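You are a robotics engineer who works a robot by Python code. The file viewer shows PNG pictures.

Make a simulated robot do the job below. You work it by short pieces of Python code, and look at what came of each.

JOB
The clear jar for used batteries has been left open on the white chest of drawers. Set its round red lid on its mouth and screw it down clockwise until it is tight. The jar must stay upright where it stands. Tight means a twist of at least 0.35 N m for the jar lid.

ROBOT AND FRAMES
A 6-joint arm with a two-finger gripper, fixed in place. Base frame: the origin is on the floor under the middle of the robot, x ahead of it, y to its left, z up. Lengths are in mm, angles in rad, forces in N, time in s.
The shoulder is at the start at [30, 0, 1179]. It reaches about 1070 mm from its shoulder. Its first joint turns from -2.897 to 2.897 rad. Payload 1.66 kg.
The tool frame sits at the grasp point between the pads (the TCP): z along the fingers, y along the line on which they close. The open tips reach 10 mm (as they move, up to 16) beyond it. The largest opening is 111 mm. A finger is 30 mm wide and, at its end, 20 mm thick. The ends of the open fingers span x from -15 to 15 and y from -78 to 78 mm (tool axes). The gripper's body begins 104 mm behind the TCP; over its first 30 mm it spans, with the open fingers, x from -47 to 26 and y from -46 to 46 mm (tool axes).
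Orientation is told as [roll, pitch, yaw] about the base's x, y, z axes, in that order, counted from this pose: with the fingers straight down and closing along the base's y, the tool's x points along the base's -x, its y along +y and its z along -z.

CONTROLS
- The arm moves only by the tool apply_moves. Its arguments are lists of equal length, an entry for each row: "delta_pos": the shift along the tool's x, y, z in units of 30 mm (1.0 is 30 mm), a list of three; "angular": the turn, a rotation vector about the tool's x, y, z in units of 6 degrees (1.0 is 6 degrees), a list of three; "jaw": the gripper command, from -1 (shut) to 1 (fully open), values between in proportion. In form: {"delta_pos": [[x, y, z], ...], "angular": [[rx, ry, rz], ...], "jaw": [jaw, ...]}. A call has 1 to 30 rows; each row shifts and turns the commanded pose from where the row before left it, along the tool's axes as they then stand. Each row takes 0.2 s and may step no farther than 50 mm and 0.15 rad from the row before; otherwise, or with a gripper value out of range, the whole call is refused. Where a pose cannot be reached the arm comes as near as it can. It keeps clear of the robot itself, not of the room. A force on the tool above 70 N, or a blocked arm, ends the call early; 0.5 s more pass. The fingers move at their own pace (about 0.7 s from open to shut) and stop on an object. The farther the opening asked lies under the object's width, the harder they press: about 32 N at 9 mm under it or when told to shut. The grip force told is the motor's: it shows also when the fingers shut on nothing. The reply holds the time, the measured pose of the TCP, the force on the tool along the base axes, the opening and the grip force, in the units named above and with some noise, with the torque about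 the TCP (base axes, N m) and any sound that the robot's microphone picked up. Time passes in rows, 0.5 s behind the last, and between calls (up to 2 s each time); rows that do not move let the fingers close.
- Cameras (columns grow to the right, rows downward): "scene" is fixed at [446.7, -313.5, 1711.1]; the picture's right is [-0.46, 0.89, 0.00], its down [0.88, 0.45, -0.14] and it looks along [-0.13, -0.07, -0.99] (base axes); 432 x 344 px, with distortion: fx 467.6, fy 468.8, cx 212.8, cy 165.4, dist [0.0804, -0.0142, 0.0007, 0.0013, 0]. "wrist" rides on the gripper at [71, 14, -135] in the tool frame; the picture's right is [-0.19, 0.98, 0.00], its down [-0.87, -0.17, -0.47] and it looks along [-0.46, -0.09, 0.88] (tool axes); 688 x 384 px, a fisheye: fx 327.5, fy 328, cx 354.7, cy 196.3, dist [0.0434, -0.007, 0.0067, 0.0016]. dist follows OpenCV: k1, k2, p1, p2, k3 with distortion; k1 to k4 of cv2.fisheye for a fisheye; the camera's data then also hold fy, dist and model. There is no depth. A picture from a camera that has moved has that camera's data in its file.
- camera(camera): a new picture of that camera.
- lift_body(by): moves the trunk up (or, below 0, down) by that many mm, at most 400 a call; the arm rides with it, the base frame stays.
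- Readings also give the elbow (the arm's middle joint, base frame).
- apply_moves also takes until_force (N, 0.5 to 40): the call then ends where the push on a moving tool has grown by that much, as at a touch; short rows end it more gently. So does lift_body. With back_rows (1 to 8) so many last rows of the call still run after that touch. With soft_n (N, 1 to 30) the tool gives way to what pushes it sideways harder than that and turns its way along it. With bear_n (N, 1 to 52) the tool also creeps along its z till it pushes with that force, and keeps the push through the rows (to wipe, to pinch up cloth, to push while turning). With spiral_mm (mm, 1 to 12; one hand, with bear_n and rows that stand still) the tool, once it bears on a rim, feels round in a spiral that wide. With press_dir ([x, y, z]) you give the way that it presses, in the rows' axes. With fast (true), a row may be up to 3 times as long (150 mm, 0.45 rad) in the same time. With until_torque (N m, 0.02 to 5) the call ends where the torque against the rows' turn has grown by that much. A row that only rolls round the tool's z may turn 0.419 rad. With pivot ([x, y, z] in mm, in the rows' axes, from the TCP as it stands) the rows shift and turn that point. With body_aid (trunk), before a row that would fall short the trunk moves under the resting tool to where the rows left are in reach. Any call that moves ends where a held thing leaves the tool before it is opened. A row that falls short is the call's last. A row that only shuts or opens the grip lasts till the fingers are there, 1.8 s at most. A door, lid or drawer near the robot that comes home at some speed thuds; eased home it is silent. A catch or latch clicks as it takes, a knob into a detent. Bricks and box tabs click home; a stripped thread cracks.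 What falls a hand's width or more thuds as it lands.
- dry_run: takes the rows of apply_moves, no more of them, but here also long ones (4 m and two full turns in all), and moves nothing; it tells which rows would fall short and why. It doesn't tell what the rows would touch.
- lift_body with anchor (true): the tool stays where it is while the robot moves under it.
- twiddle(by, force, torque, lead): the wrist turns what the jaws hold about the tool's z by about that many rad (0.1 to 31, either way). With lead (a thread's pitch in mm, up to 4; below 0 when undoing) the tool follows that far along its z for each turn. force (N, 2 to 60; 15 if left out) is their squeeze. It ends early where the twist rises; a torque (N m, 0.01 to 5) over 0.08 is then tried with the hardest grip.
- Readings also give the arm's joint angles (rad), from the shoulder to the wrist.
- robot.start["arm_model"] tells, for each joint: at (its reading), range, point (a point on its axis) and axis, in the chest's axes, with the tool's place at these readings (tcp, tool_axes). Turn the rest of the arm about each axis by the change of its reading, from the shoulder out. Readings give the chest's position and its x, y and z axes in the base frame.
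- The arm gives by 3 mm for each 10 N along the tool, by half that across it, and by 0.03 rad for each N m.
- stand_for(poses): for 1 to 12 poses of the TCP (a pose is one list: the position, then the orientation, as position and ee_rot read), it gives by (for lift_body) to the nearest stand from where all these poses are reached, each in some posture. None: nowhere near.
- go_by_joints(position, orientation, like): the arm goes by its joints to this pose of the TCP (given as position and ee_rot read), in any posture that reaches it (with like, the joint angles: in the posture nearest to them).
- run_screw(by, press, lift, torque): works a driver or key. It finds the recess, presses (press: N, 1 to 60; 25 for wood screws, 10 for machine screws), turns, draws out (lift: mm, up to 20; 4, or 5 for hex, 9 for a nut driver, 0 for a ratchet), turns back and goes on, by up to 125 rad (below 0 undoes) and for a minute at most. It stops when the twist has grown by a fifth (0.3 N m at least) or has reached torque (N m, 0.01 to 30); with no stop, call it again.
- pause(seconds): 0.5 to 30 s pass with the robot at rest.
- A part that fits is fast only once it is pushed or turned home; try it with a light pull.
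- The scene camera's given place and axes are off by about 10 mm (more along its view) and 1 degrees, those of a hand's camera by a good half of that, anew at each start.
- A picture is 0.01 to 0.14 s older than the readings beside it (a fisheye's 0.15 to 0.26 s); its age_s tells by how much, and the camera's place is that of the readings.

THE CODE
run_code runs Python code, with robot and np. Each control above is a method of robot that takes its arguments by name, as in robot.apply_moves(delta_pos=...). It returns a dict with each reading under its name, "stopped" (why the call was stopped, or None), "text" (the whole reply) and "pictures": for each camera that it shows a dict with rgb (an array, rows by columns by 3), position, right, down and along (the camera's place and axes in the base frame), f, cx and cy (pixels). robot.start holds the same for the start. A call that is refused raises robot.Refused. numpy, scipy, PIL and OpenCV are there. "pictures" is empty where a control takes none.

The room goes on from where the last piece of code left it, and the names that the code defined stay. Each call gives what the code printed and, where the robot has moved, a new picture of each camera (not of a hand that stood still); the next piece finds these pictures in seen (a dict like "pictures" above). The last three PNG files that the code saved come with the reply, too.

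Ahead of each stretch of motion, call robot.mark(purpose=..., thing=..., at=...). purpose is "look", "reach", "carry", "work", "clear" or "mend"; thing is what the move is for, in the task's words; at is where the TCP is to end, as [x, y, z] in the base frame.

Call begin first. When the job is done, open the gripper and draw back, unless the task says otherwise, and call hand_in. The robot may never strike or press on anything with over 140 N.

Request:
begin()

```text
The code runs in /workdir/runs/start0.
t: 0.0
position: [378.0, -61.5, 1058.4]
ee_rot: [-0.001, 0.0, 0.001]
wrist_force: [0.0, 1.1, 0.0]
torque: [0.0, 0.03, -0.01]
opening: 111.0
grasp_force: 0.0
joint angles: [0.175, 0.024, 0.0, 2.36, 0.0, 1.571, -0.175]
elbow: [39.3, -0.6, 1554.9]
trunk travel left (down, up): [-176.0, 414.0]
chest position: [-0.3, -0.1, 1178.6]
chest axes: [[1.0, 0.0002, 0.0], [-0.0002, 1.0, 0.0], [0.0, 0.0, 1.0]]
at 0 s; pictures: scene, wrist
```

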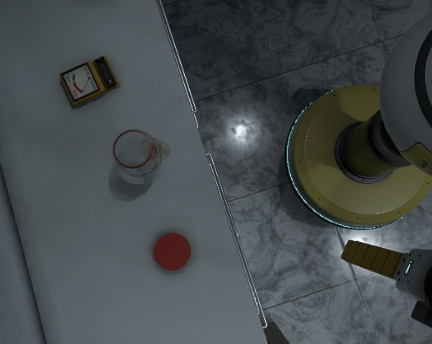

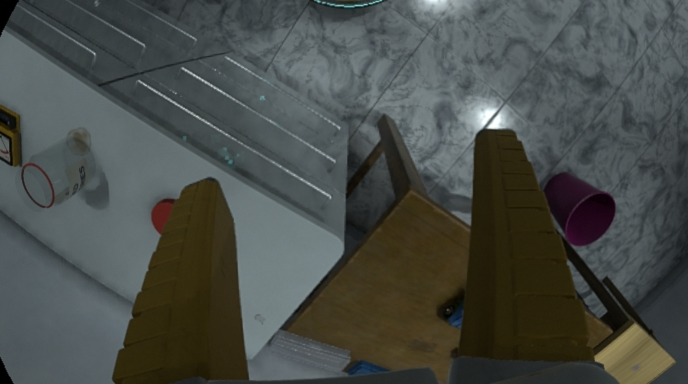

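```python
from PIL import Image
import cv2
print(robot.start.keys())
print(robot.start['arm_model'])
P=robot.start['pictures']
for k,v in P.items():
    print(k,{a:b for a,b in v.items() if a!='rgb'})
def save(p,name,box=None,s=3,g=1.0):
    im=p['rgb'] if isinstance(p,dict) else p
    im=np.clip(im.astype(float)*g,0,255).astype(np.uint8)
    I=Image.fromarray(im)
    if box: I=I.crop(box)
    I=I.resize((int(I.width*s),int(I.height*s)),Image.BICUBIC); I.save(name)
save(P['scene'],'a.png',None,3,1.8)
save(P['scene'],'b.png',(90,110,210,280),7,1.8)
save(P['wrist'],'c.png',(0,90,220,260),5,1.8)
```

```text
dict_keys(['stopped', 'text', 't', 'position', 'ee_rot', 'wrist_force', 'torque', 'opening', 'grasp_force', 'joint angles', 'elbow', 'trunk travel left (down, up)', 'chest position', 'chest axes', 'pictures', 'arm_model'])
{'at': [0.17488, 0.02478, 0.0, 2.35899, -0.00017, 1.5708, -0.17523], 'range': [[-2.86234, 2.86234], [-0.90757, 1.46608], [0.0, 0.0], [0.48869, 2.9147], [-2.86234, 2.86234], [-2.00713, 2.00713], [-3.00197, 3.00197]], 'point': [[30.0, 0.0, -167.5], [30.0, 0.0, 0.0], [32.8, -0.5, 112.3], [39.2, -1.6, 374.3], [279.1, -44.0, 129.2], [377.6, -61.4, 129.2], [377.6, -61.4, 64.2]], 'axis': [[0.0, 0.0, -1.0], [0.0, 0.0, 0.0], [0.0, 0.0, 0.0], [0.0, 0.0, 0.0], [0.9847, -0.1741, 0.0], [0.1741, 0.9847, -0.0001], [0.0, -0.0001, -1.0]], 'slides': [False, False, False, False, False, False, False], 'tcp': [377.6, -61.5, -120.6], 'tool_axes': [[-1.0, -0.0002, 0.0], [-0.0002, 1.0, -0.0001], [0.0, -0.0001, -1.0]]}
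scene {'position': array([ 446.7, -313.5, 1711.1]), 'right': array([-0.4584,  0.8888,  0.    ]), 'down': array([ 0.8796,  0.4536, -0.1431]), 'along': array([-0.1272, -0.0656, -0.9897]), 'f': 467.6, 'cx': 212.8, 'cy': 165.4, 'fy': 468.8, 'dist': array([ 0.0804, -0.0142,  0.0007,  0.0013,  0.    ]), 'model': 'radial', 'age_s': 0.102}
wrist {'position': array([ 306.7,  -48.4, 1193.8]), 'right': array([1.885e-01, 9.821e-01, 1.000e-04]), 'down': array([ 0.8659, -0.1662,  0.4719]), 'along': array([ 0.4634, -0.0888, -0.8817]), 'f': 327.5, 'cx': 354.7, 'cy': 196.3, 'fy': 328.0, 'dist': array([ 0.0434, -0.007 ,  0.0067,  0.0016]), 'model': 'fisheye', 'age_s': 0.193}
at 0 s; pictures: a.png, b.png, c.png
```

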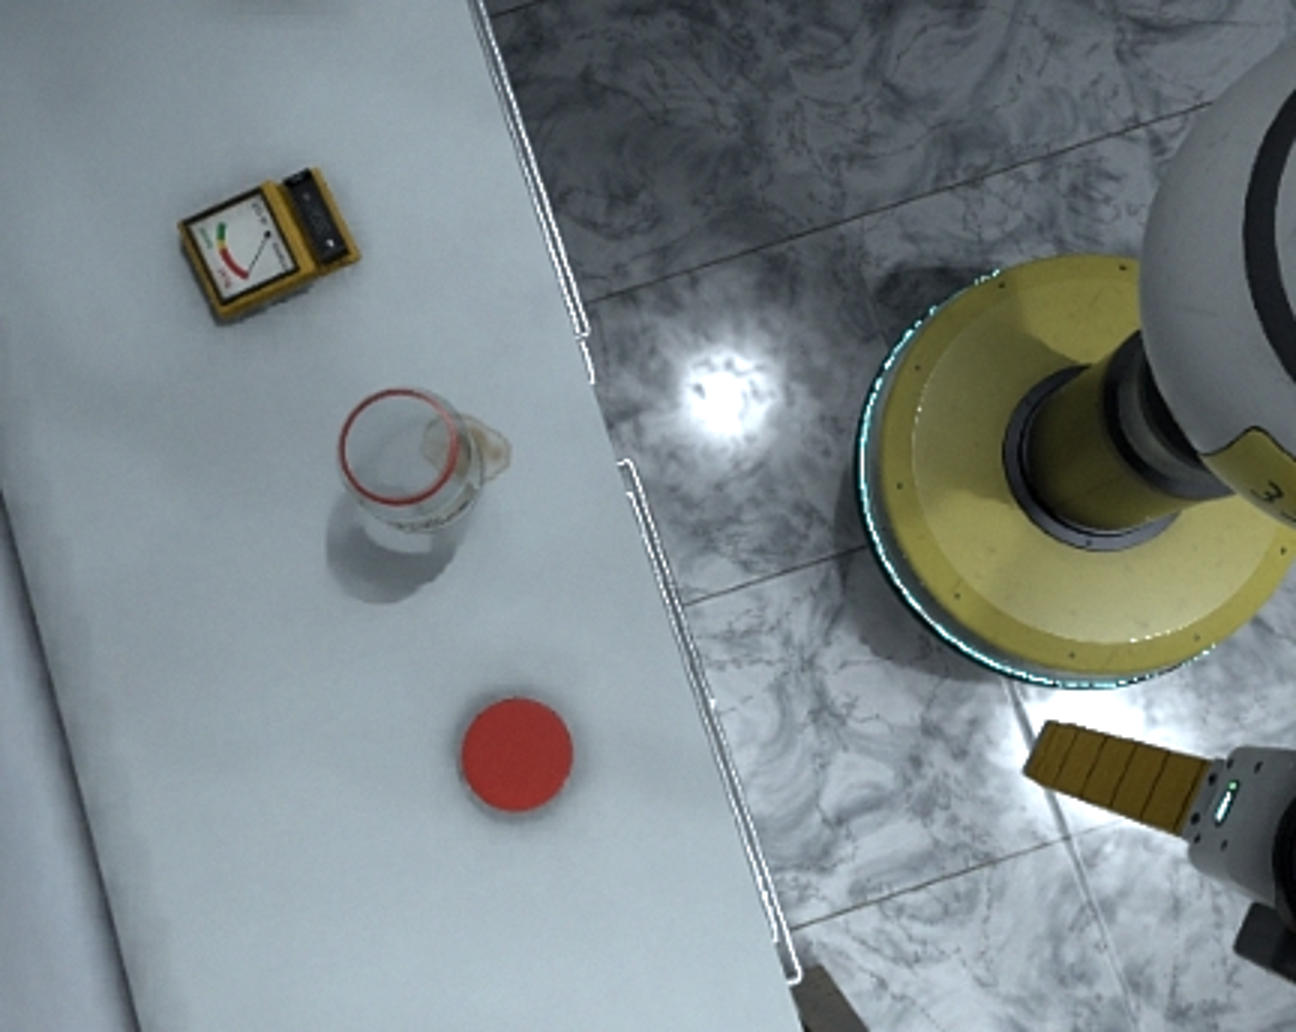

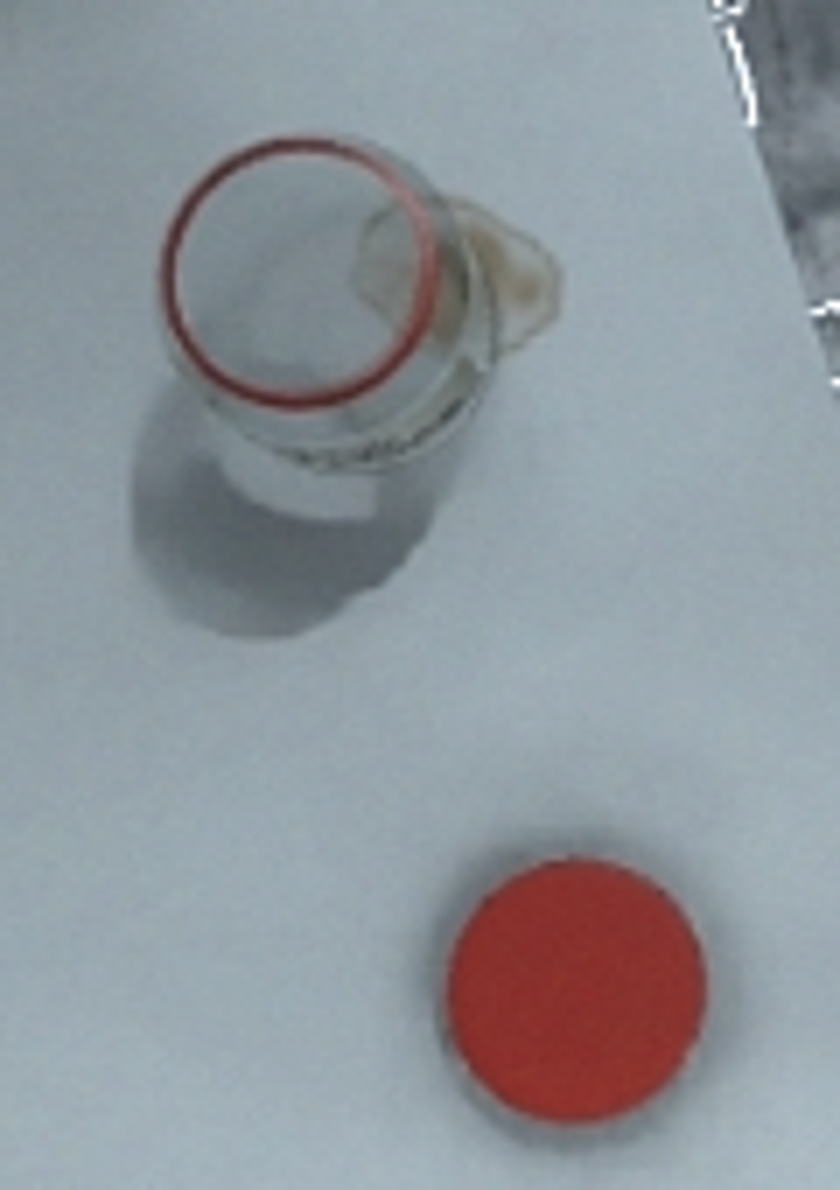

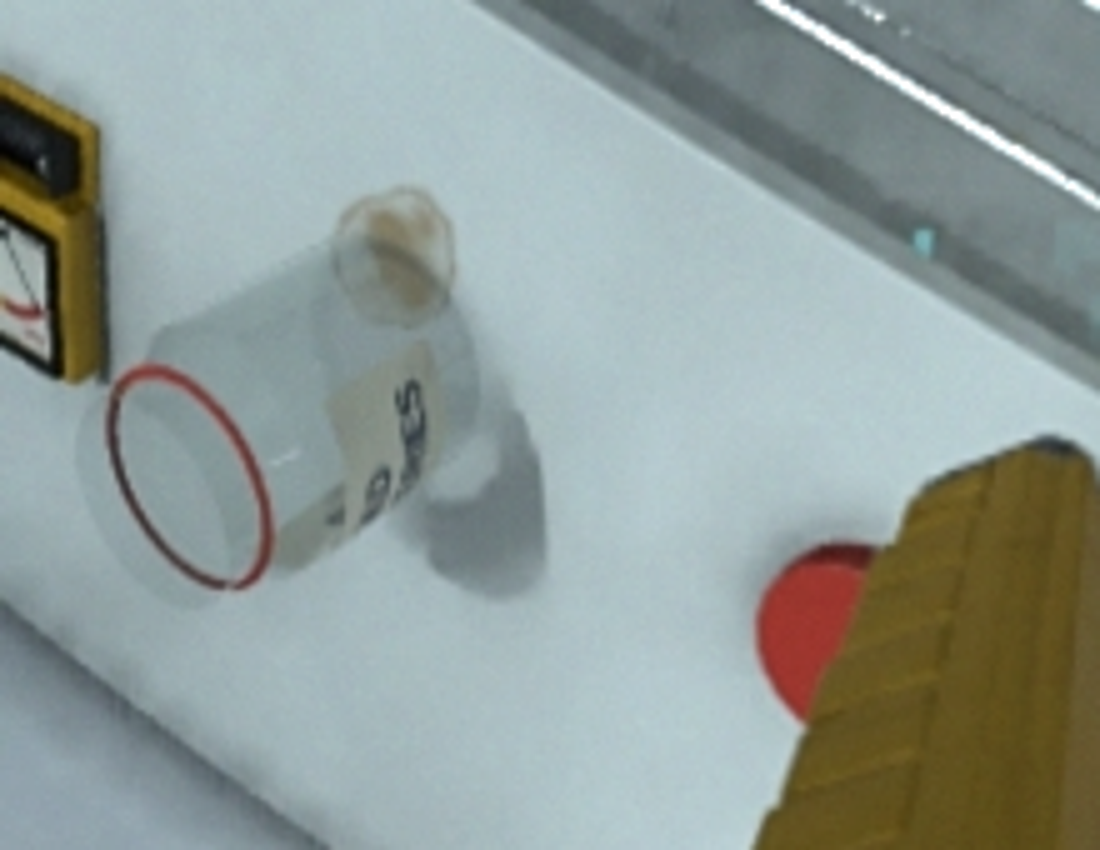

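```python
from scipy.optimize import least_squares
from scipy.spatial.transform import Rotation as Rot
def Kof(p): return np.array([[p['f'],0,p['cx']],[0,p['fy'],p['cy']],[0,0,1.]])
def Rof(p):
    R=np.array([p['right'],p['down'],p['along']],float).T
    u,s,vt=np.linalg.svd(R); return u@vt
def rays(p,uv):
    uv=np.array(uv,float).reshape(-1,1,2)
    if p['model']=='fisheye': n=cv2.fisheye.undistortPoints(uv,Kof(p),np.array(p['dist'],float))
    else: n=cv2.undistortPoints(uv,Kof(p),np.array(p['dist'],float))
    n=n.reshape(-1,2); d=np.c_[n,np.ones(len(n))]@Rof(p).T
    return d/np.linalg.norm(d,axis=1,keepdims=True)
def proj(p,X):
    X=(np.array(X,float).reshape(-1,3)-p['position'])@Rof(p)
    if p['model']=='fisheye':
        r=np.hypot(X[:,0],X[:,1]); th=np.arctan2(r,X[:,2]); k=p['dist']
        td=th*(1+k[0]*th**2+k[1]*th**4+k[2]*th**6+k[3]*th**8)
        return np.c_[p['f']*td*X[:,0]/r+p['cx'],p['fy']*td*X[:,1]/r+p['cy']]
    uv,_=cv2.projectPoints(X.reshape(-1,1,3),np.zeros(3),np.zeros(3),Kof(p),np.array(p['dist'],float))
    return uv.reshape(-1,2)
def onz(p,uv,z):
    d=rays(p,uv); t=(z-p['position'][2])/d[:,2]; return p['position']+d*t[:,None]
def tri(obs):
    A=np.zeros((3,3));b=np.zeros(3)
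    for p,uv in obs:
        d=rays(p,uv)[0]; M=np.eye(3)-np.outer(d,d); A+=M;b+=M@p['position']
    X=np.linalg.solve(A,b)
    return X,[np.linalg.norm(np.cross(X-p['position'],rays(p,uv)[0])) for p,uv in obs]
S0,W0=P['scene'],P['wrist']
np.set_printoptions(precision=3,suppress=True)
print('ring',tri([(S0,(90+300/7-.5,110+273/7-.5)),(W0,(190/5-.5,90+477/5-.5))]))
print('stain',tri([(S0,(90+460/7-.5,110+275/7-.5)),(W0,(395/5-.5,90+255/5-.5))]))
print('lid',tri([(S0,(90+577/7-.5,110+990/7-.5)),(W0,(850/5-.5,90+650/5-.5))]))
for z in (750,800,850,900):
    a=onz(S0,[(90+447/7,110+990/7),(90+707/7,110+990/7)],z); print(z,a.mean(0),np.linalg.norm(a[0]-a[1]))
    a=onz(S0,[(90+162/7,110+273/7),(90+440/7,110+273/7)],z); print(' ring',z,a.mean(0),np.linalg.norm(a[0]-a[1]))
def avg(cam,n=8):
    ps=[robot.camera(camera=cam)['pictures'][cam] for i in range(n)]
    p=dict(ps[-1]); p['rgb']=np.mean([q['rgb'].astype(float) for q in ps],0)
    for k in ('position','right','down','along'): p[k]=np.mean([q[k] for q in ps],0)
    return p
S0=avg('scene');W0=avg('wrist')
save(S0,'b.png',(100,115,185,205),10,2)
save(W0,'c.png',(0,110,130,230),8,2)
save(W0,'a.png',None,2,2)
```

```text
ring (array([ 370.911, -510.188,  894.531]), [np.float64(9.484317229125459), np.float64(9.484317229125496)])
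stain (array([ 343.369, -492.182,  799.831]), [np.float64(9.090300488532856), np.float64(9.090300488532959)])
lid (array([ 503.448, -371.527,  807.989]), [np.float64(8.905436754454927), np.float64(8.905436754454776)])
750 [ 515.863 -369.466  750.   ] 74.84248836522323
 ring 750 [ 368.754 -540.726  750.   ] 82.41771348763099
800 [ 512.265 -366.555  800.   ] 70.94890349553106
 ring 800 [ 372.809 -528.905  800.   ] 78.13003720588969
850 [ 508.667 -363.643  850.   ] 67.05531862583884
 ring 850 [ 376.864 -517.084  850.   ] 73.84236092414841
900 [ 505.069 -360.731  900.   ] 63.16173375614672
 ring 900 [ 380.919 -505.263  900.   ] 69.55468464240711
at 0 s; pictures: b.png, c.png, a.png
```

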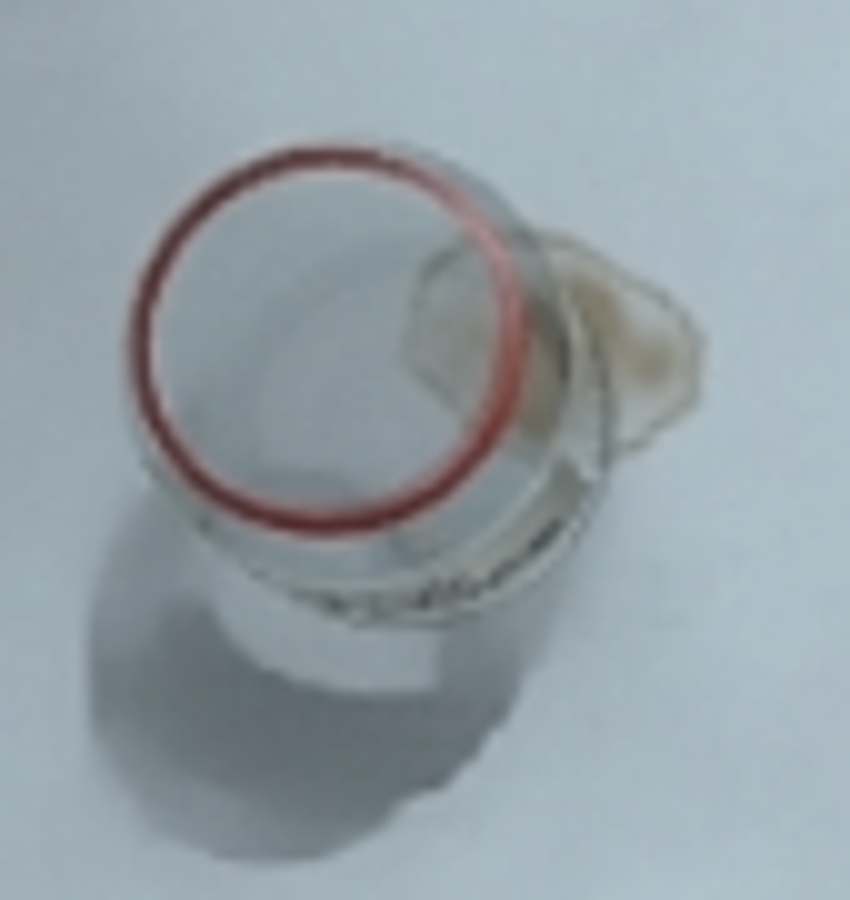

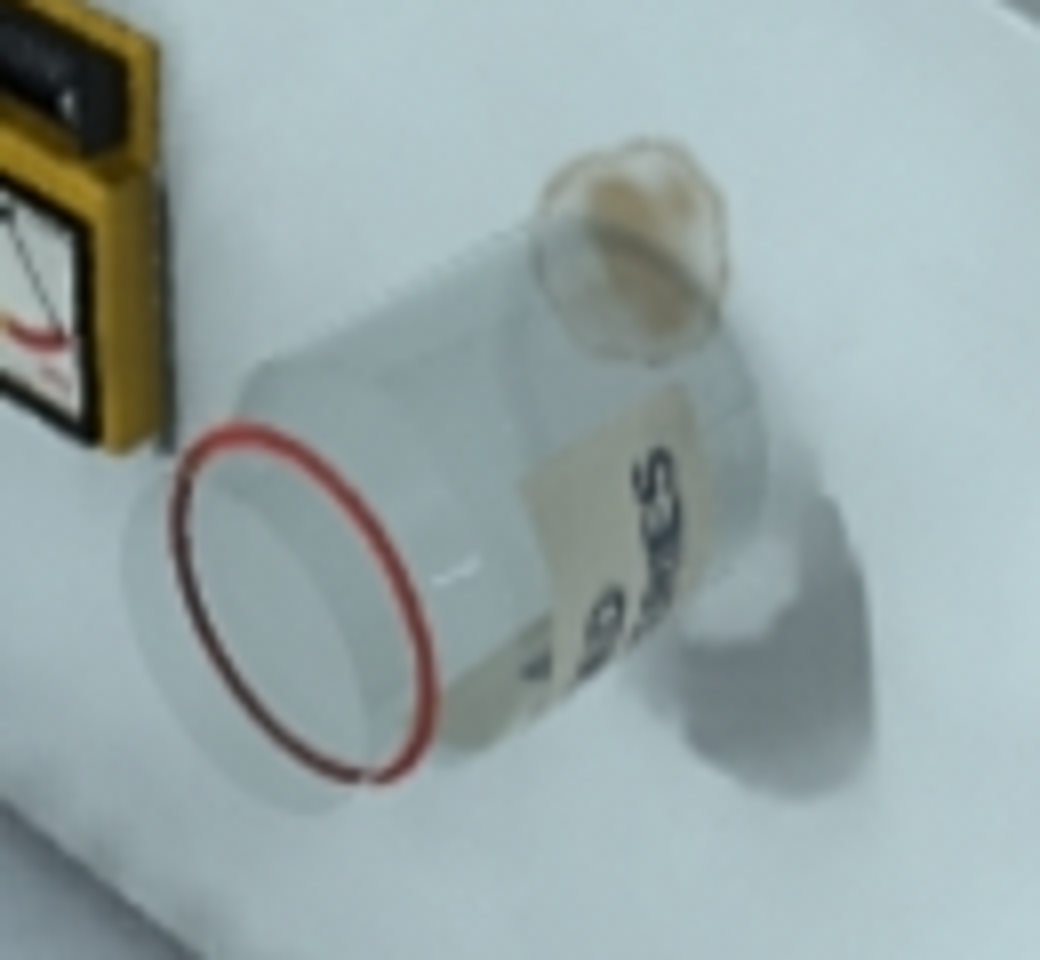

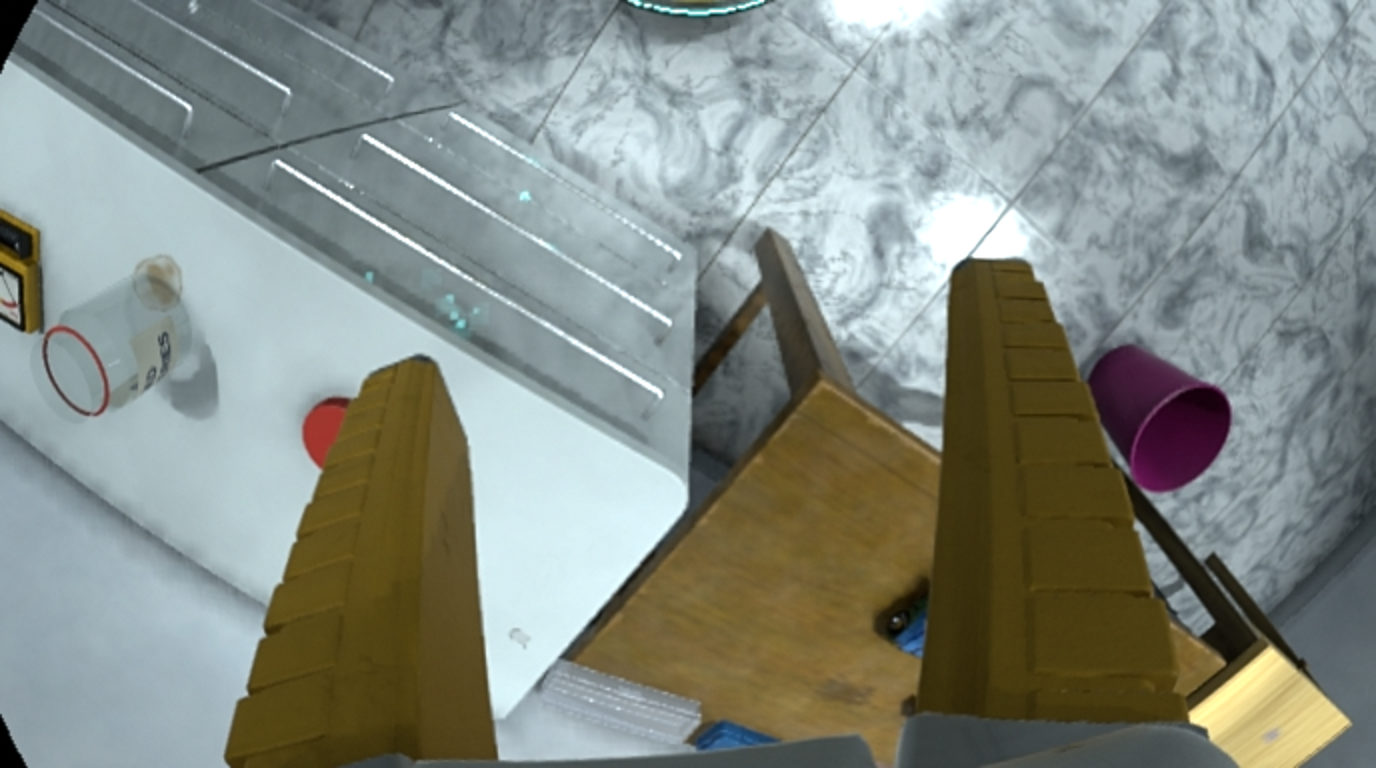

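```python
R0=np.diag([-1.,1,-1])
def Rtool(rpy): return Rot.from_euler('xyz',rpy).as_matrix()@R0
last=robot.start
def rows_for(p0,R_0,poses):
    dp=[];an=[];p=np.array(p0,float);R=R_0
    for q,Q in poses:
        dp.append((R.T@(np.array(q)-p)/30).tolist())
        an.append((Rot.from_matrix(R.T@Q).as_rotvec()/np.radians(6)).tolist())
        p=np.array(q,float);R=Q
    return dp,an
def ease(n,a=0.25):
    t=(np.arange(n)+.5)/n; v=np.minimum(1,np.minimum(t,1-t)/a); return np.cumsum(v)/v.sum()
def bez(pts,s):
    pts=[np.array(p,float) for p in pts]
    while len(pts)>1: pts=[a*(1-s)+b*s for a,b in zip(pts[:-1],pts[1:])]
    return pts[0]
p0=np.array(last['position']);
poses=[(bez([p0,[495,-350,1040],[503,-371,945]],s),Rtool([0,0,2.15*s])) for s in ease(20,.2)]
dp,an=rows_for(p0,Rtool([0,0,0]),poses)
print(np.linalg.norm(dp,axis=1).max()*30,np.linalg.norm(an,axis=1).max()*np.radians(6))
print(robot.dry_run(delta_pos=dp,angular=an,jaw=[1]*len(dp))['text'])
print(robot.stand_for(poses=[[503,-371,805,0,0,2.15],[371,-510,910,0,0,1.9],[371,-510,960,0,0,0]])['text'])
```

```text
33.489374209845174 0.1343750000000001
every row is in reach
by: 0.0
at 0 s; pictures: scene, wrist
```

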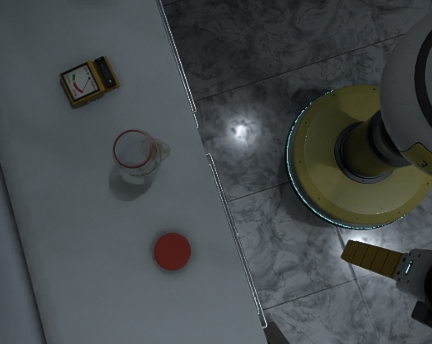

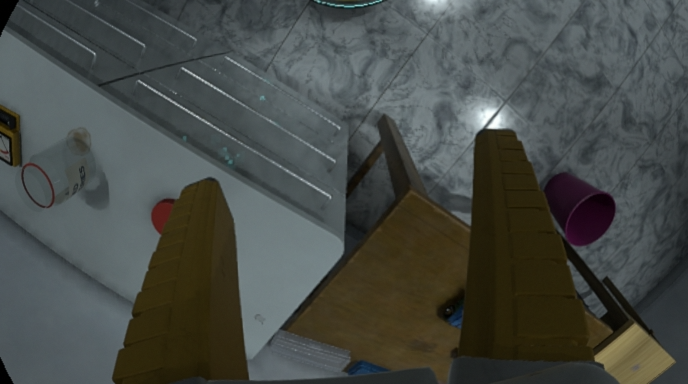

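```python
robot.mark(purpose='reach',thing='round red lid',at=[503,-371,945])
last=robot.apply_moves(delta_pos=dp,angular=an,jaw=[1]*len(dp))
print(last['text'])
r1=last
S1=avg('scene');W1=avg('wrist')
save(W1,'a.png',None,2,2); save(S1,'b.png',None,3,2)
```

```text
t: 4.3
position: [503.0, -372.3, 944.5]
ee_rot: [-0.005, -0.005, 2.149]
wrist_force: [0.0, -0.2, 0.3]
torque: [0.01, 0.0, -0.01]
opening: 111.0
grasp_force: 0.1
joint angles: [0.668, 0.78, 0.0, 2.379, 0.003, 1.574, -2.817]
elbow: [238.3, -161.5, 1444.4]
joints allow a turn about the tool's z of: [5.76, -0.175]
trunk travel left (down, up): [-176.0, 414.0]
chest position: [-0.1, -0.3, 1178.5]
chest axes: [[1.0, 0.0, -0.0002], [0.0, 1.0, 0.0002], [0.0002, -0.0002, 1.0]]
at 4 s; pictures: scene, wrist, a.png, b.png
```

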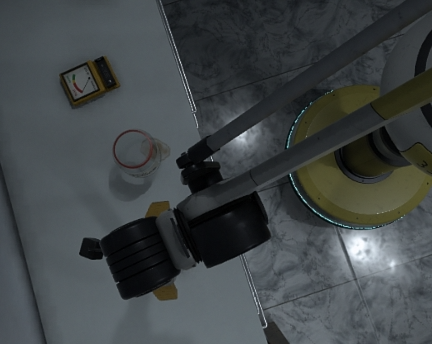

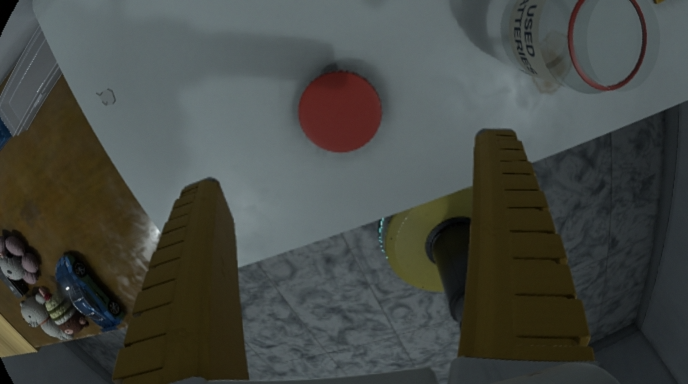

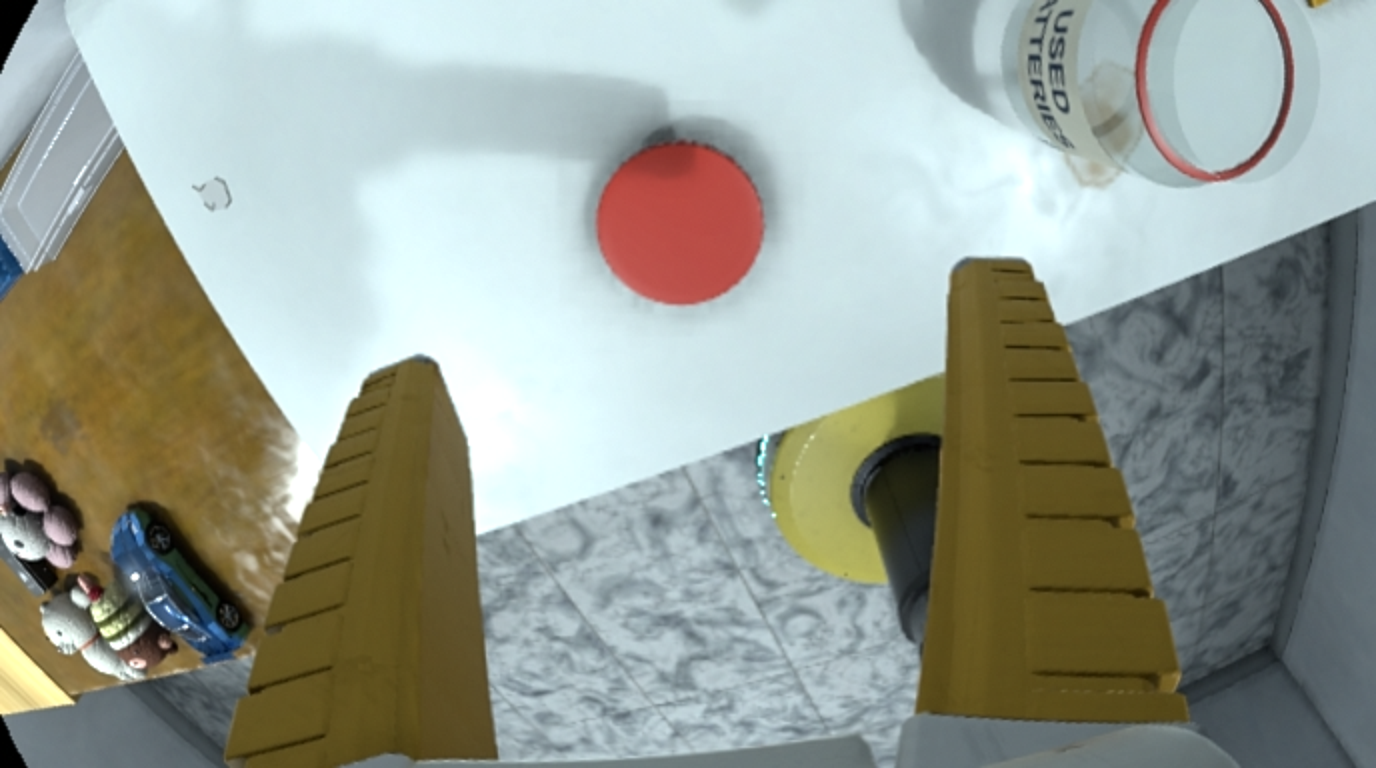

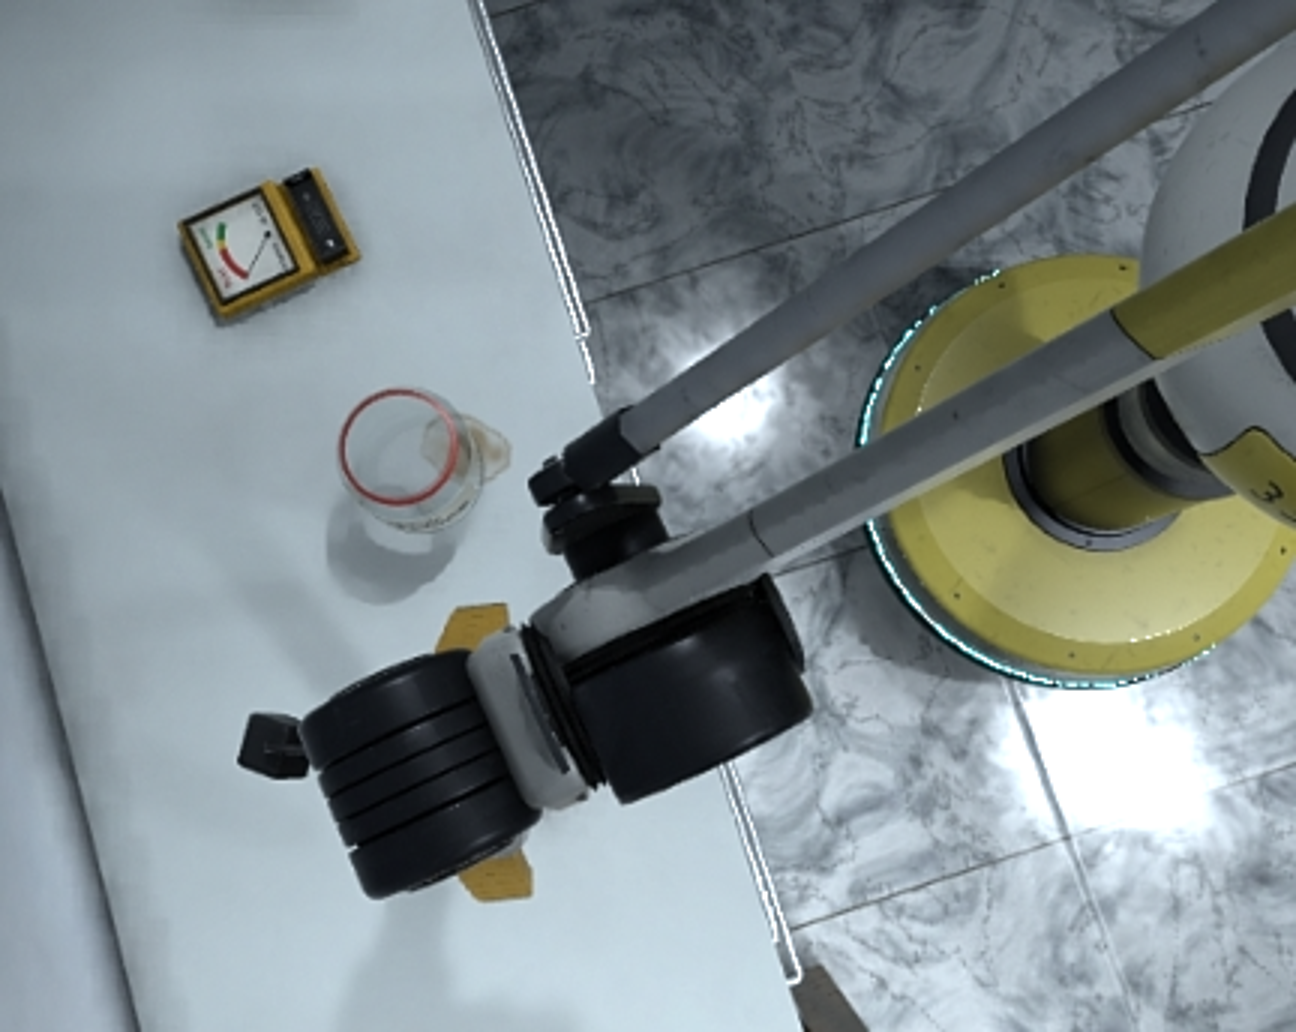

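```python
from scipy.ndimage import map_coordinates, gaussian_filter
def draw(p,curves,name,box=None,s=4,g=2):
    im=np.clip(p['rgb'].astype(float)*g,0,255).astype(np.uint8)
    if box is None: box=(0,0,im.shape[1],im.shape[0])
    I=np.array(Image.fromarray(im).crop(box).resize(((box[2]-box[0])*s,(box[3]-box[1])*s),Image.BICUBIC))
    cols=[(0,255,0),(0,0,255),(255,0,255),(255,255,0),(0,255,255)]
    for i,c in enumerate(curves):
        for u,v in np.array(c).reshape(-1,2):
            cv2.circle(I,(int(round((u-box[0]+.5)*s-.5)),int(round((v-box[1]+.5)*s-.5))),1,cols[i%5],-1)
    Image.fromarray(I).save(name)
def circ(c,r,n=72,a0=0,a1=2*np.pi):
    a=np.linspace(a0,a1,n,endpoint=False); return np.array(c)+np.c_[r*np.cos(a),r*np.sin(a),0*a]
print(tri([(W0,(38,185.5)),(W1,(607,41))]))
print(tri([(W0,(259.5,318.5)),(W1,(106.5,96.5))]))
print(tri([(W0,(169.5,219.5)),(W1,(340,111))]))
save(W1,'a.png',(490,0,688,120),7,2)
save(W1,'b.png',(285,55,395,165),9,2)
Rt=Rtool(r1['ee_rot']);pt=np.array(r1['position'])
F=[np.array([[x,y,10] for x in np.linspace(-15,15,11)]+[[x,y,z] for x in (-15,15) for z in np.linspace(-90,10,21)]) for y in (-55.5,55.5,-78,78)]
draw(W1,[proj(W1,f@Rt.T+pt) for f in F],'c.png',(100,100,620,384),3)
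```

```text
(array([ 368.752, -522.134,  881.951]), [np.float64(7.279206357417337), np.float64(7.279206357417612)])
(array([ 743.385, -313.031,  797.35 ]), [np.float64(5.541144040721978), np.float64(5.541144040721914)])
(array([ 508.149, -377.774,  800.716]), [np.float64(9.884302741837118), np.float64(9.884302741837214)])
at 4 s; pictures: a.png, b.png, c.png
```

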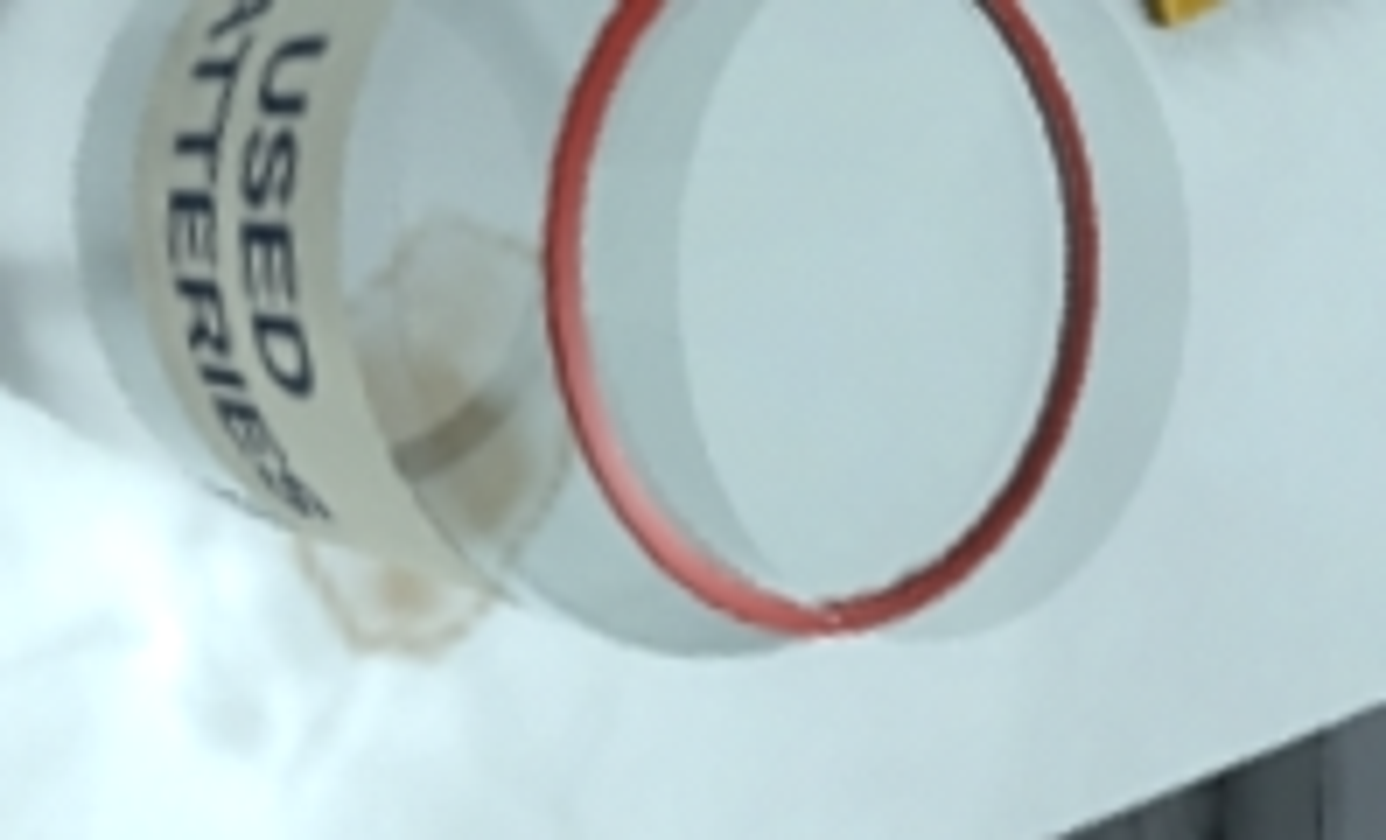

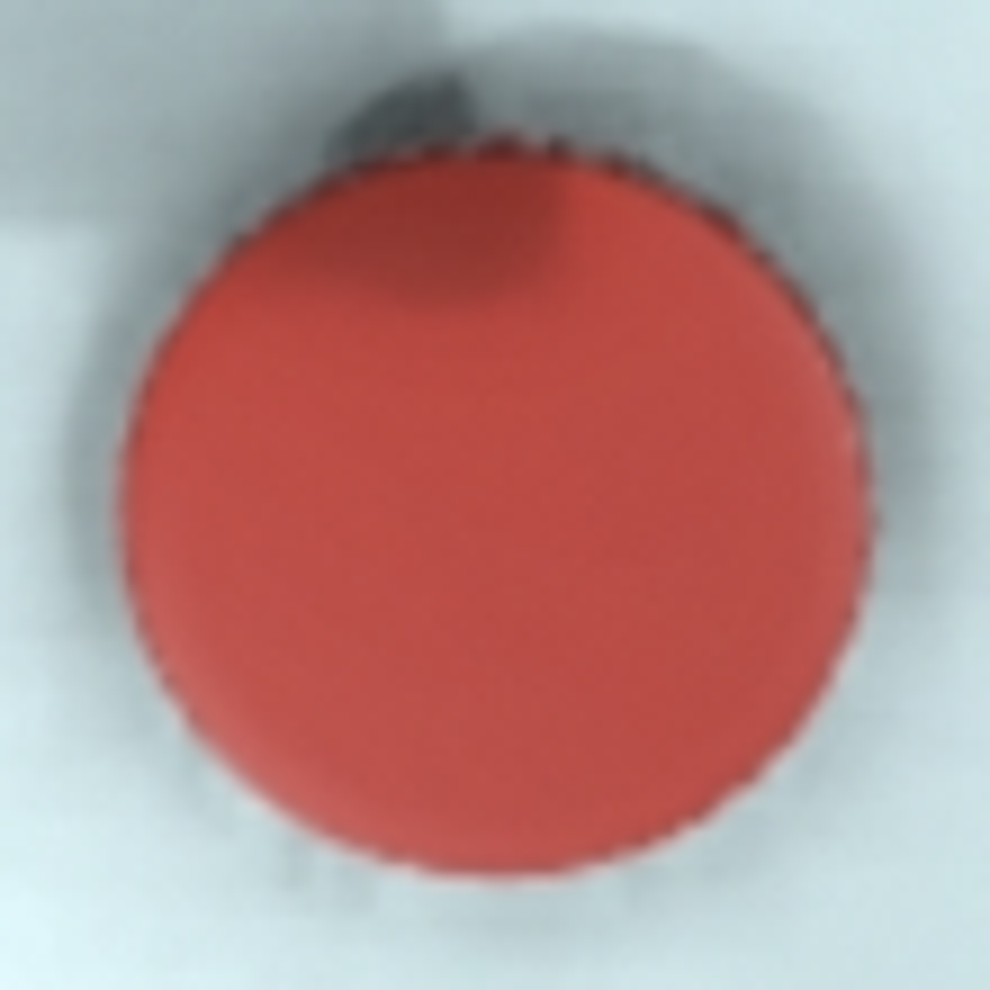

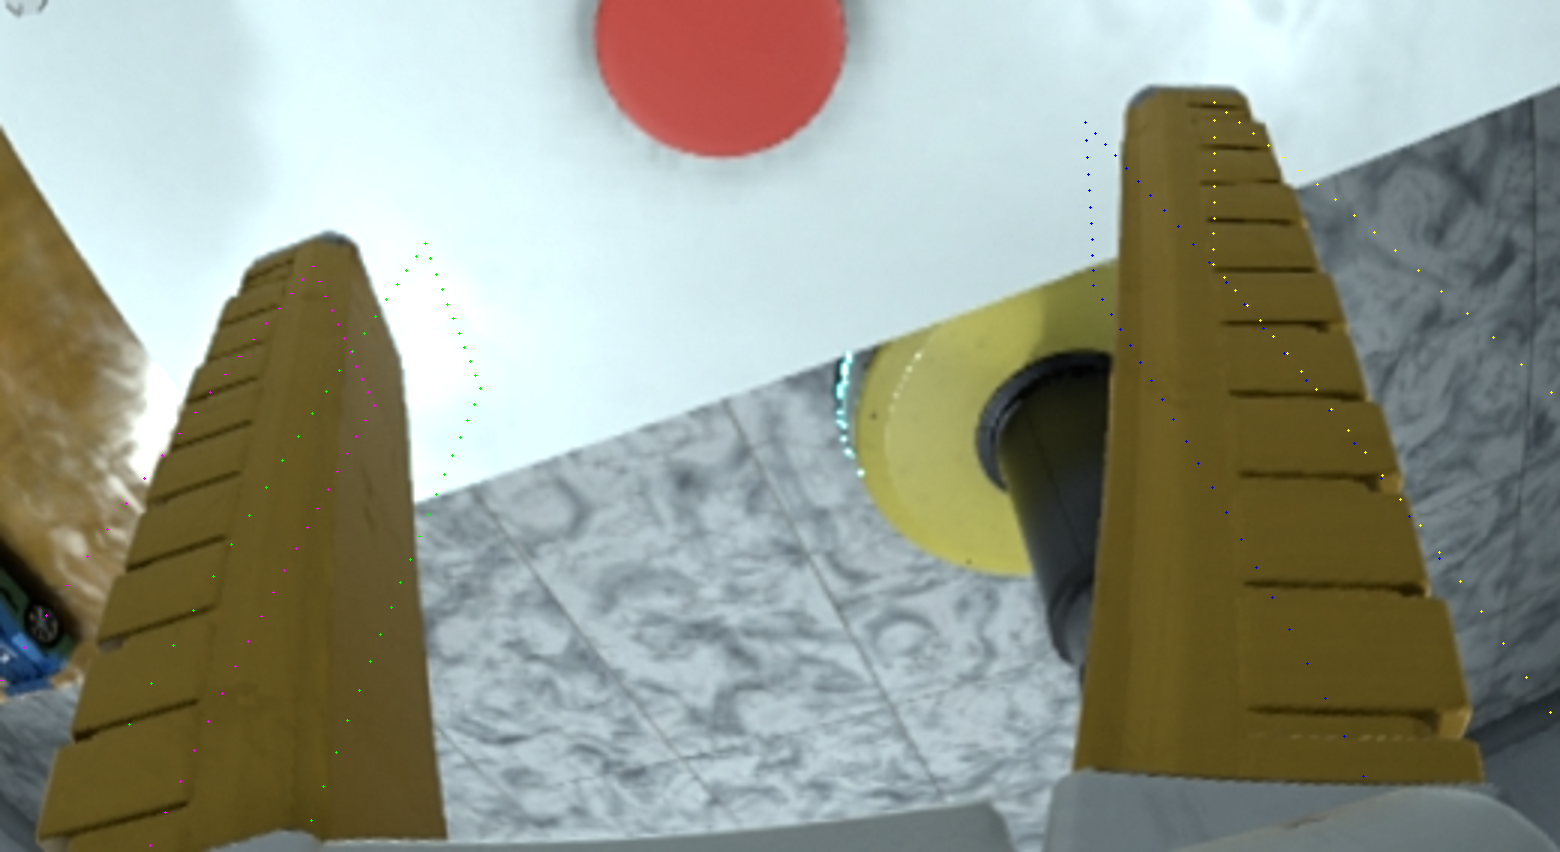

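```python
def rect(p,z,x0,x1,y0,y1,res):
    xs=np.arange(x0,x1,res);ys=np.arange(y1,y0,-res)
    X,Y=np.meshgrid(xs,ys); Pn=np.c_[X.ravel(),Y.ravel(),np.full(X.size,z)]
    uv=proj(p,Pn)
    ok=((Pn-p['position'])@p['along'])/np.linalg.norm(Pn-p['position'],axis=1)>(0.3 if p['model']=='fisheye' else 0.8)
    uv[~ok]=-100
    return cv2.remap(p['rgb'].astype(np.float32),uv[:,0].reshape(X.shape).astype(np.float32),uv[:,1].reshape(X.shape).astype(np.float32),cv2.INTER_CUBIC)
ims=[rect(p,0,-900,900,-700,1300,4) for p in (S0,W0,W1)]
save(np.hstack(ims),'a.png',None,1.4,2.2)
ims=[rect(p,790,200,850,-750,-100,1.3) for p in (S0,W0,W1)]
save(np.hstack(ims),'b.png',None,1.2,1.8)
```

```text
at 4 s; pictures: a.png, b.png
```

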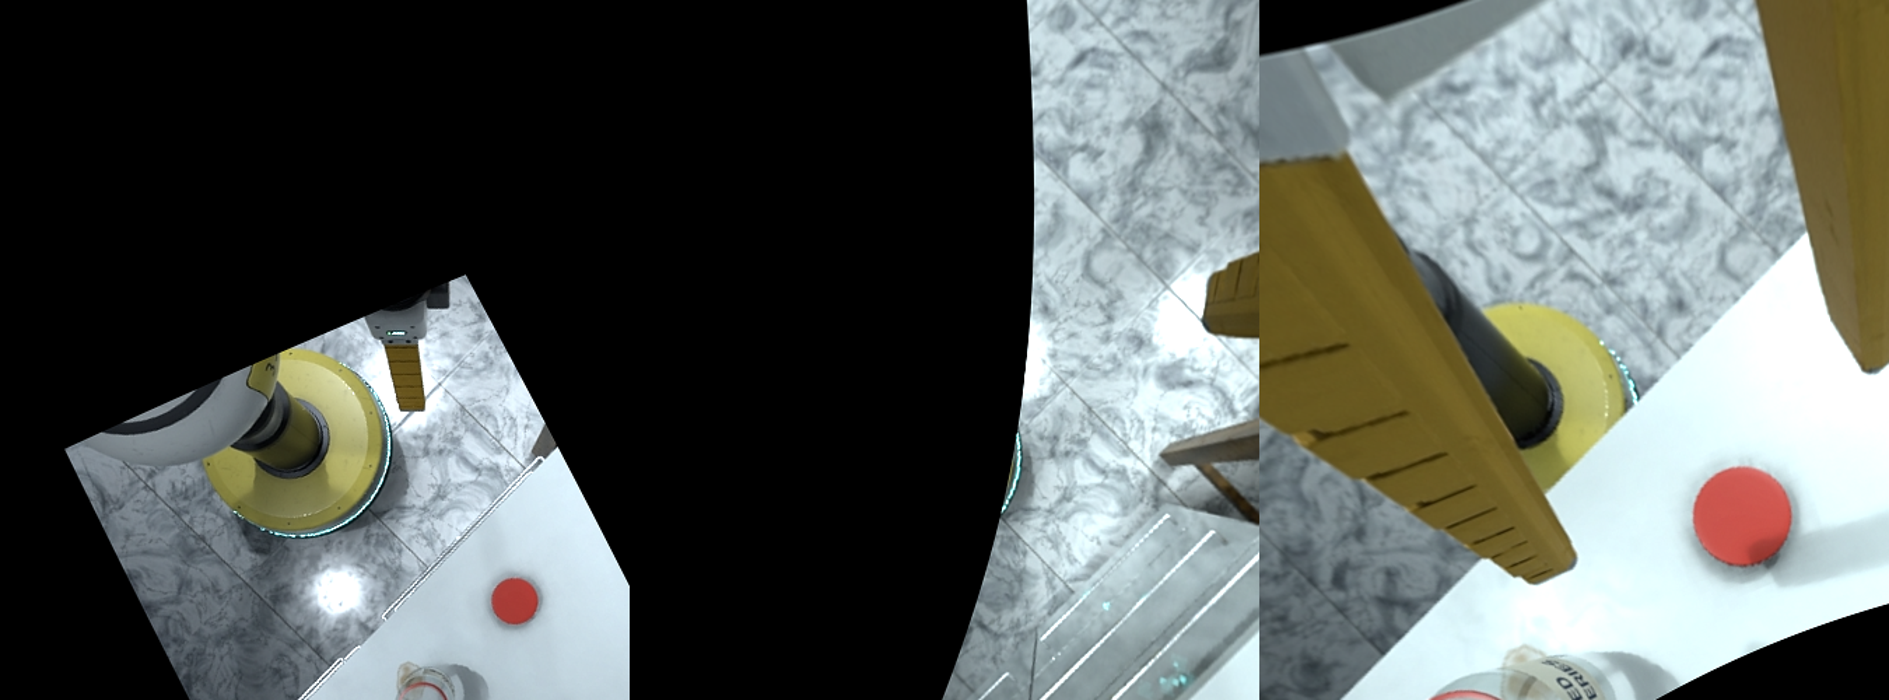

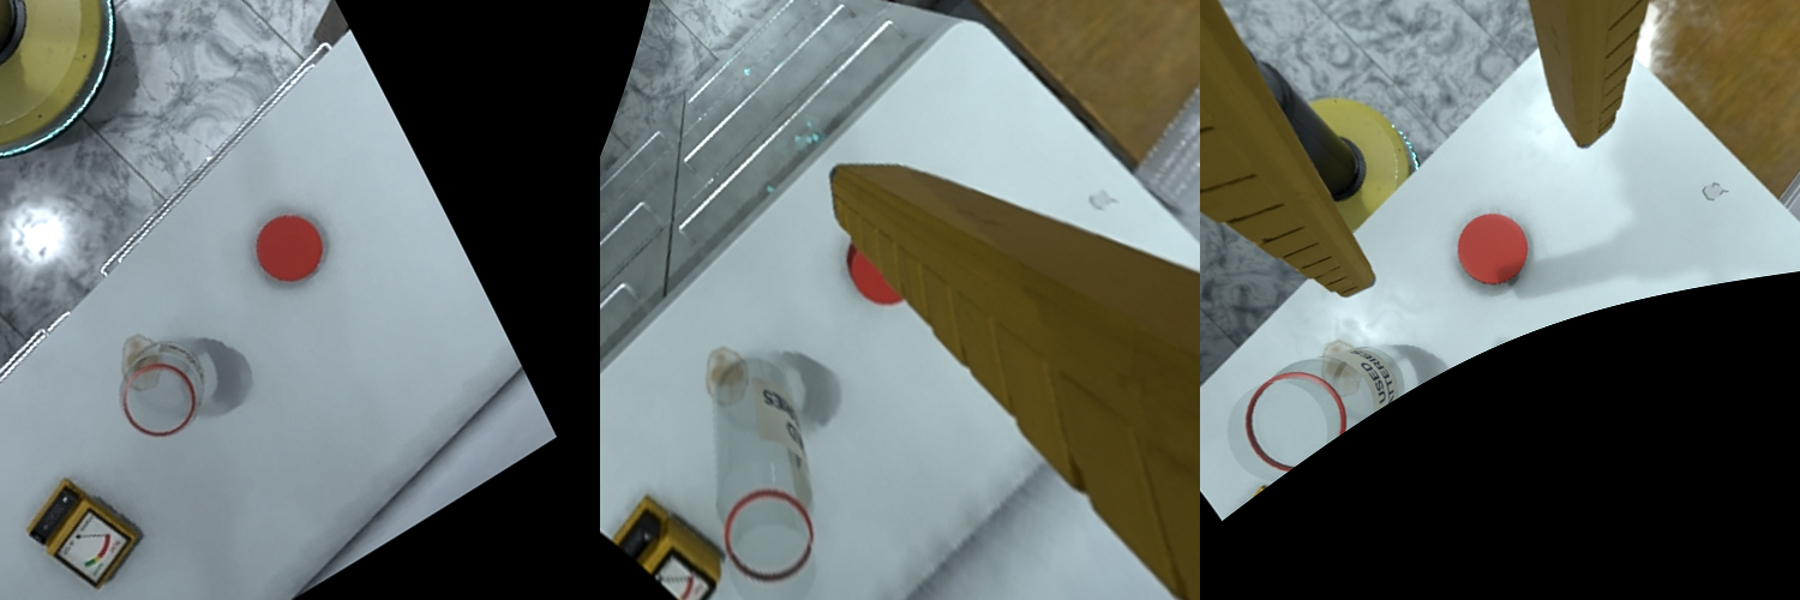

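```python
def samp(img,uv): return map_coordinates(img,[uv[...,1],uv[...,0]],order=3,mode='nearest')
def redness(p):
    a=p['rgb'].astype(float); return a[...,0]-.5*(a[...,1]+a[...,2])
def gray(p): return p['rgb'].astype(float).mean(2)
def green(p): return p['rgb'].astype(float)[...,1]
def refine(img,uv,nrm,w,mode):
    t=np.arange(-w,w+.01,.1); pts=uv[:,None,:]+t[None,:,None]*nrm[:,None,:]
    v=samp(gaussian_filter(img,.5),pts)
    if mode=='ridge':
        v=v-np.median(v[:,[0,-1]],1)[:,None]; vv=np.clip(v-.4*v.max(1,keepdims=True),0,None); o=(vv*t).sum(1)/(vv.sum(1)+1e-9); s=v.max(1)
    else:
        g=np.gradient(v,axis=1)*10
        g={'fall':-g,'rise':g,'abs':abs(g)}[mode]; o=t[g.argmax(1)]; s=g.max(1)
    q=uv+o[:,None]*nrm
    ok=(q[:,0]>2)&(q[:,1]>2)&(q[:,0]<img.shape[1]-3)&(q[:,1]<img.shape[0]-3)&(abs(o)<w-.2)
    return q[ok],s[ok]
def ell(pts,n=72):
    (cx,cy),(a,b),an=cv2.fitEllipse(np.array(pts,np.float32)); t=np.linspace(0,2*np.pi,n,endpoint=False); an=np.radians(an)
    R=np.array([[np.cos(an),-np.sin(an)],[np.sin(an),np.cos(an)]])
    uv=np.c_[a/2*np.cos(t),b/2*np.sin(t)]@R.T+[cx,cy]; n=np.c_[np.cos(t)/a,np.sin(t)/b]@R.T
    return uv,n/np.linalg.norm(n,axis=1,keepdims=True)
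def redpix(p,box,th=12):
    r=redness(p); m=np.zeros(r.shape,bool); m[box[1]:box[3],box[0]:box[2]]=True
    a=p['rgb'].astype(float)
    return m&(r>th)&(a[...,1]<a[...,2]+10)
def ringpts(p,box,w=4):
    ys,xs=np.nonzero(redpix(p,box)); uv,n=ell(np.c_[xs,ys]); return refine(redness(p),uv,n,w,'ridge')[0]
def lidpts(p,box,th=35,w=3):
    m=redpix(p,box,th).astype(np.uint8); c=max(cv2.findContours(m,cv2.RETR_EXTERNAL,cv2.CHAIN_APPROX_NONE)[0],key=len)[:,0]
    uv,n=ell(c); return refine(redness(p),uv,n,w,'fall')[0]
def linepts(p,a,b,n=20,w=4,mode='abs'):
    A=onz(p,[a,b],790); uv=proj(p,np.linspace(A[0],A[1],n)); t=np.gradient(uv,axis=0); t/=np.linalg.norm(t,axis=1,keepdims=True)
    return refine(p['rgb'].astype(float)[...,2],uv,np.c_[-t[:,1],t[:,0]],w,mode)[0]
V={'S0':S0,'W0':W0,'W1':W1}
O={}
O['S0','ring']=ringpts(S0,(108,125,156,172),3)
O['W0','ring']=ringpts(W0,(18,158,58,212),3)
O['W1','ring']=ringpts(W1,(564,0,650,95),5)
O['S0','lid']=lidpts(S0,(145,225,200,280))
O['W1','lid']=lidpts(W1,(285,55,395,165))
uv=np.array([[160.5,202.5],[157,205],[154,208],[151.8,212],[151.3,217],[152,222],[154,227],[157,231]]);n=uv-[169,219];n/=np.linalg.norm(n,axis=1,keepdims=True)
O['W0','lid']=refine(redness(W0),uv,n,3,'fall')[0]
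O['W1','front']=np.r_[linepts(W1,(245,266),(465,190)),linepts(W1,(540,160),(680,103))]
O['W0','front']=np.r_[linepts(W0,(15,36),(190,149),w=3),linepts(W0,(230,174),(330,231),w=3)]
O['W1','side']=linepts(W1,(42,30),(135,200))
O['W0','side']=linepts(W0,(338,262),(290,316))
draw(W0,[O[k] for k in O if k[0]=='W0'],'a.png',(0,0,400,384),3)
draw(W1,[O[k] for k in O if k[0]=='W1'],'b.png',None,2,1.6)
a=rect(W0,790,715,785,-345,-275,.2);b=rect(W1,790,715,785,-345,-275,.2)
c=[rect(p,790,300,390,-545,-455,.2*9/7)[:350,:350] for p in (S0,W0,W1)]
save(np.hstack([a[:350,:350],b[:350,:350]]+c),'c.png',None,1,1.8)
```

```text
at 4 s; pictures: a.png, b.png, c.png
```

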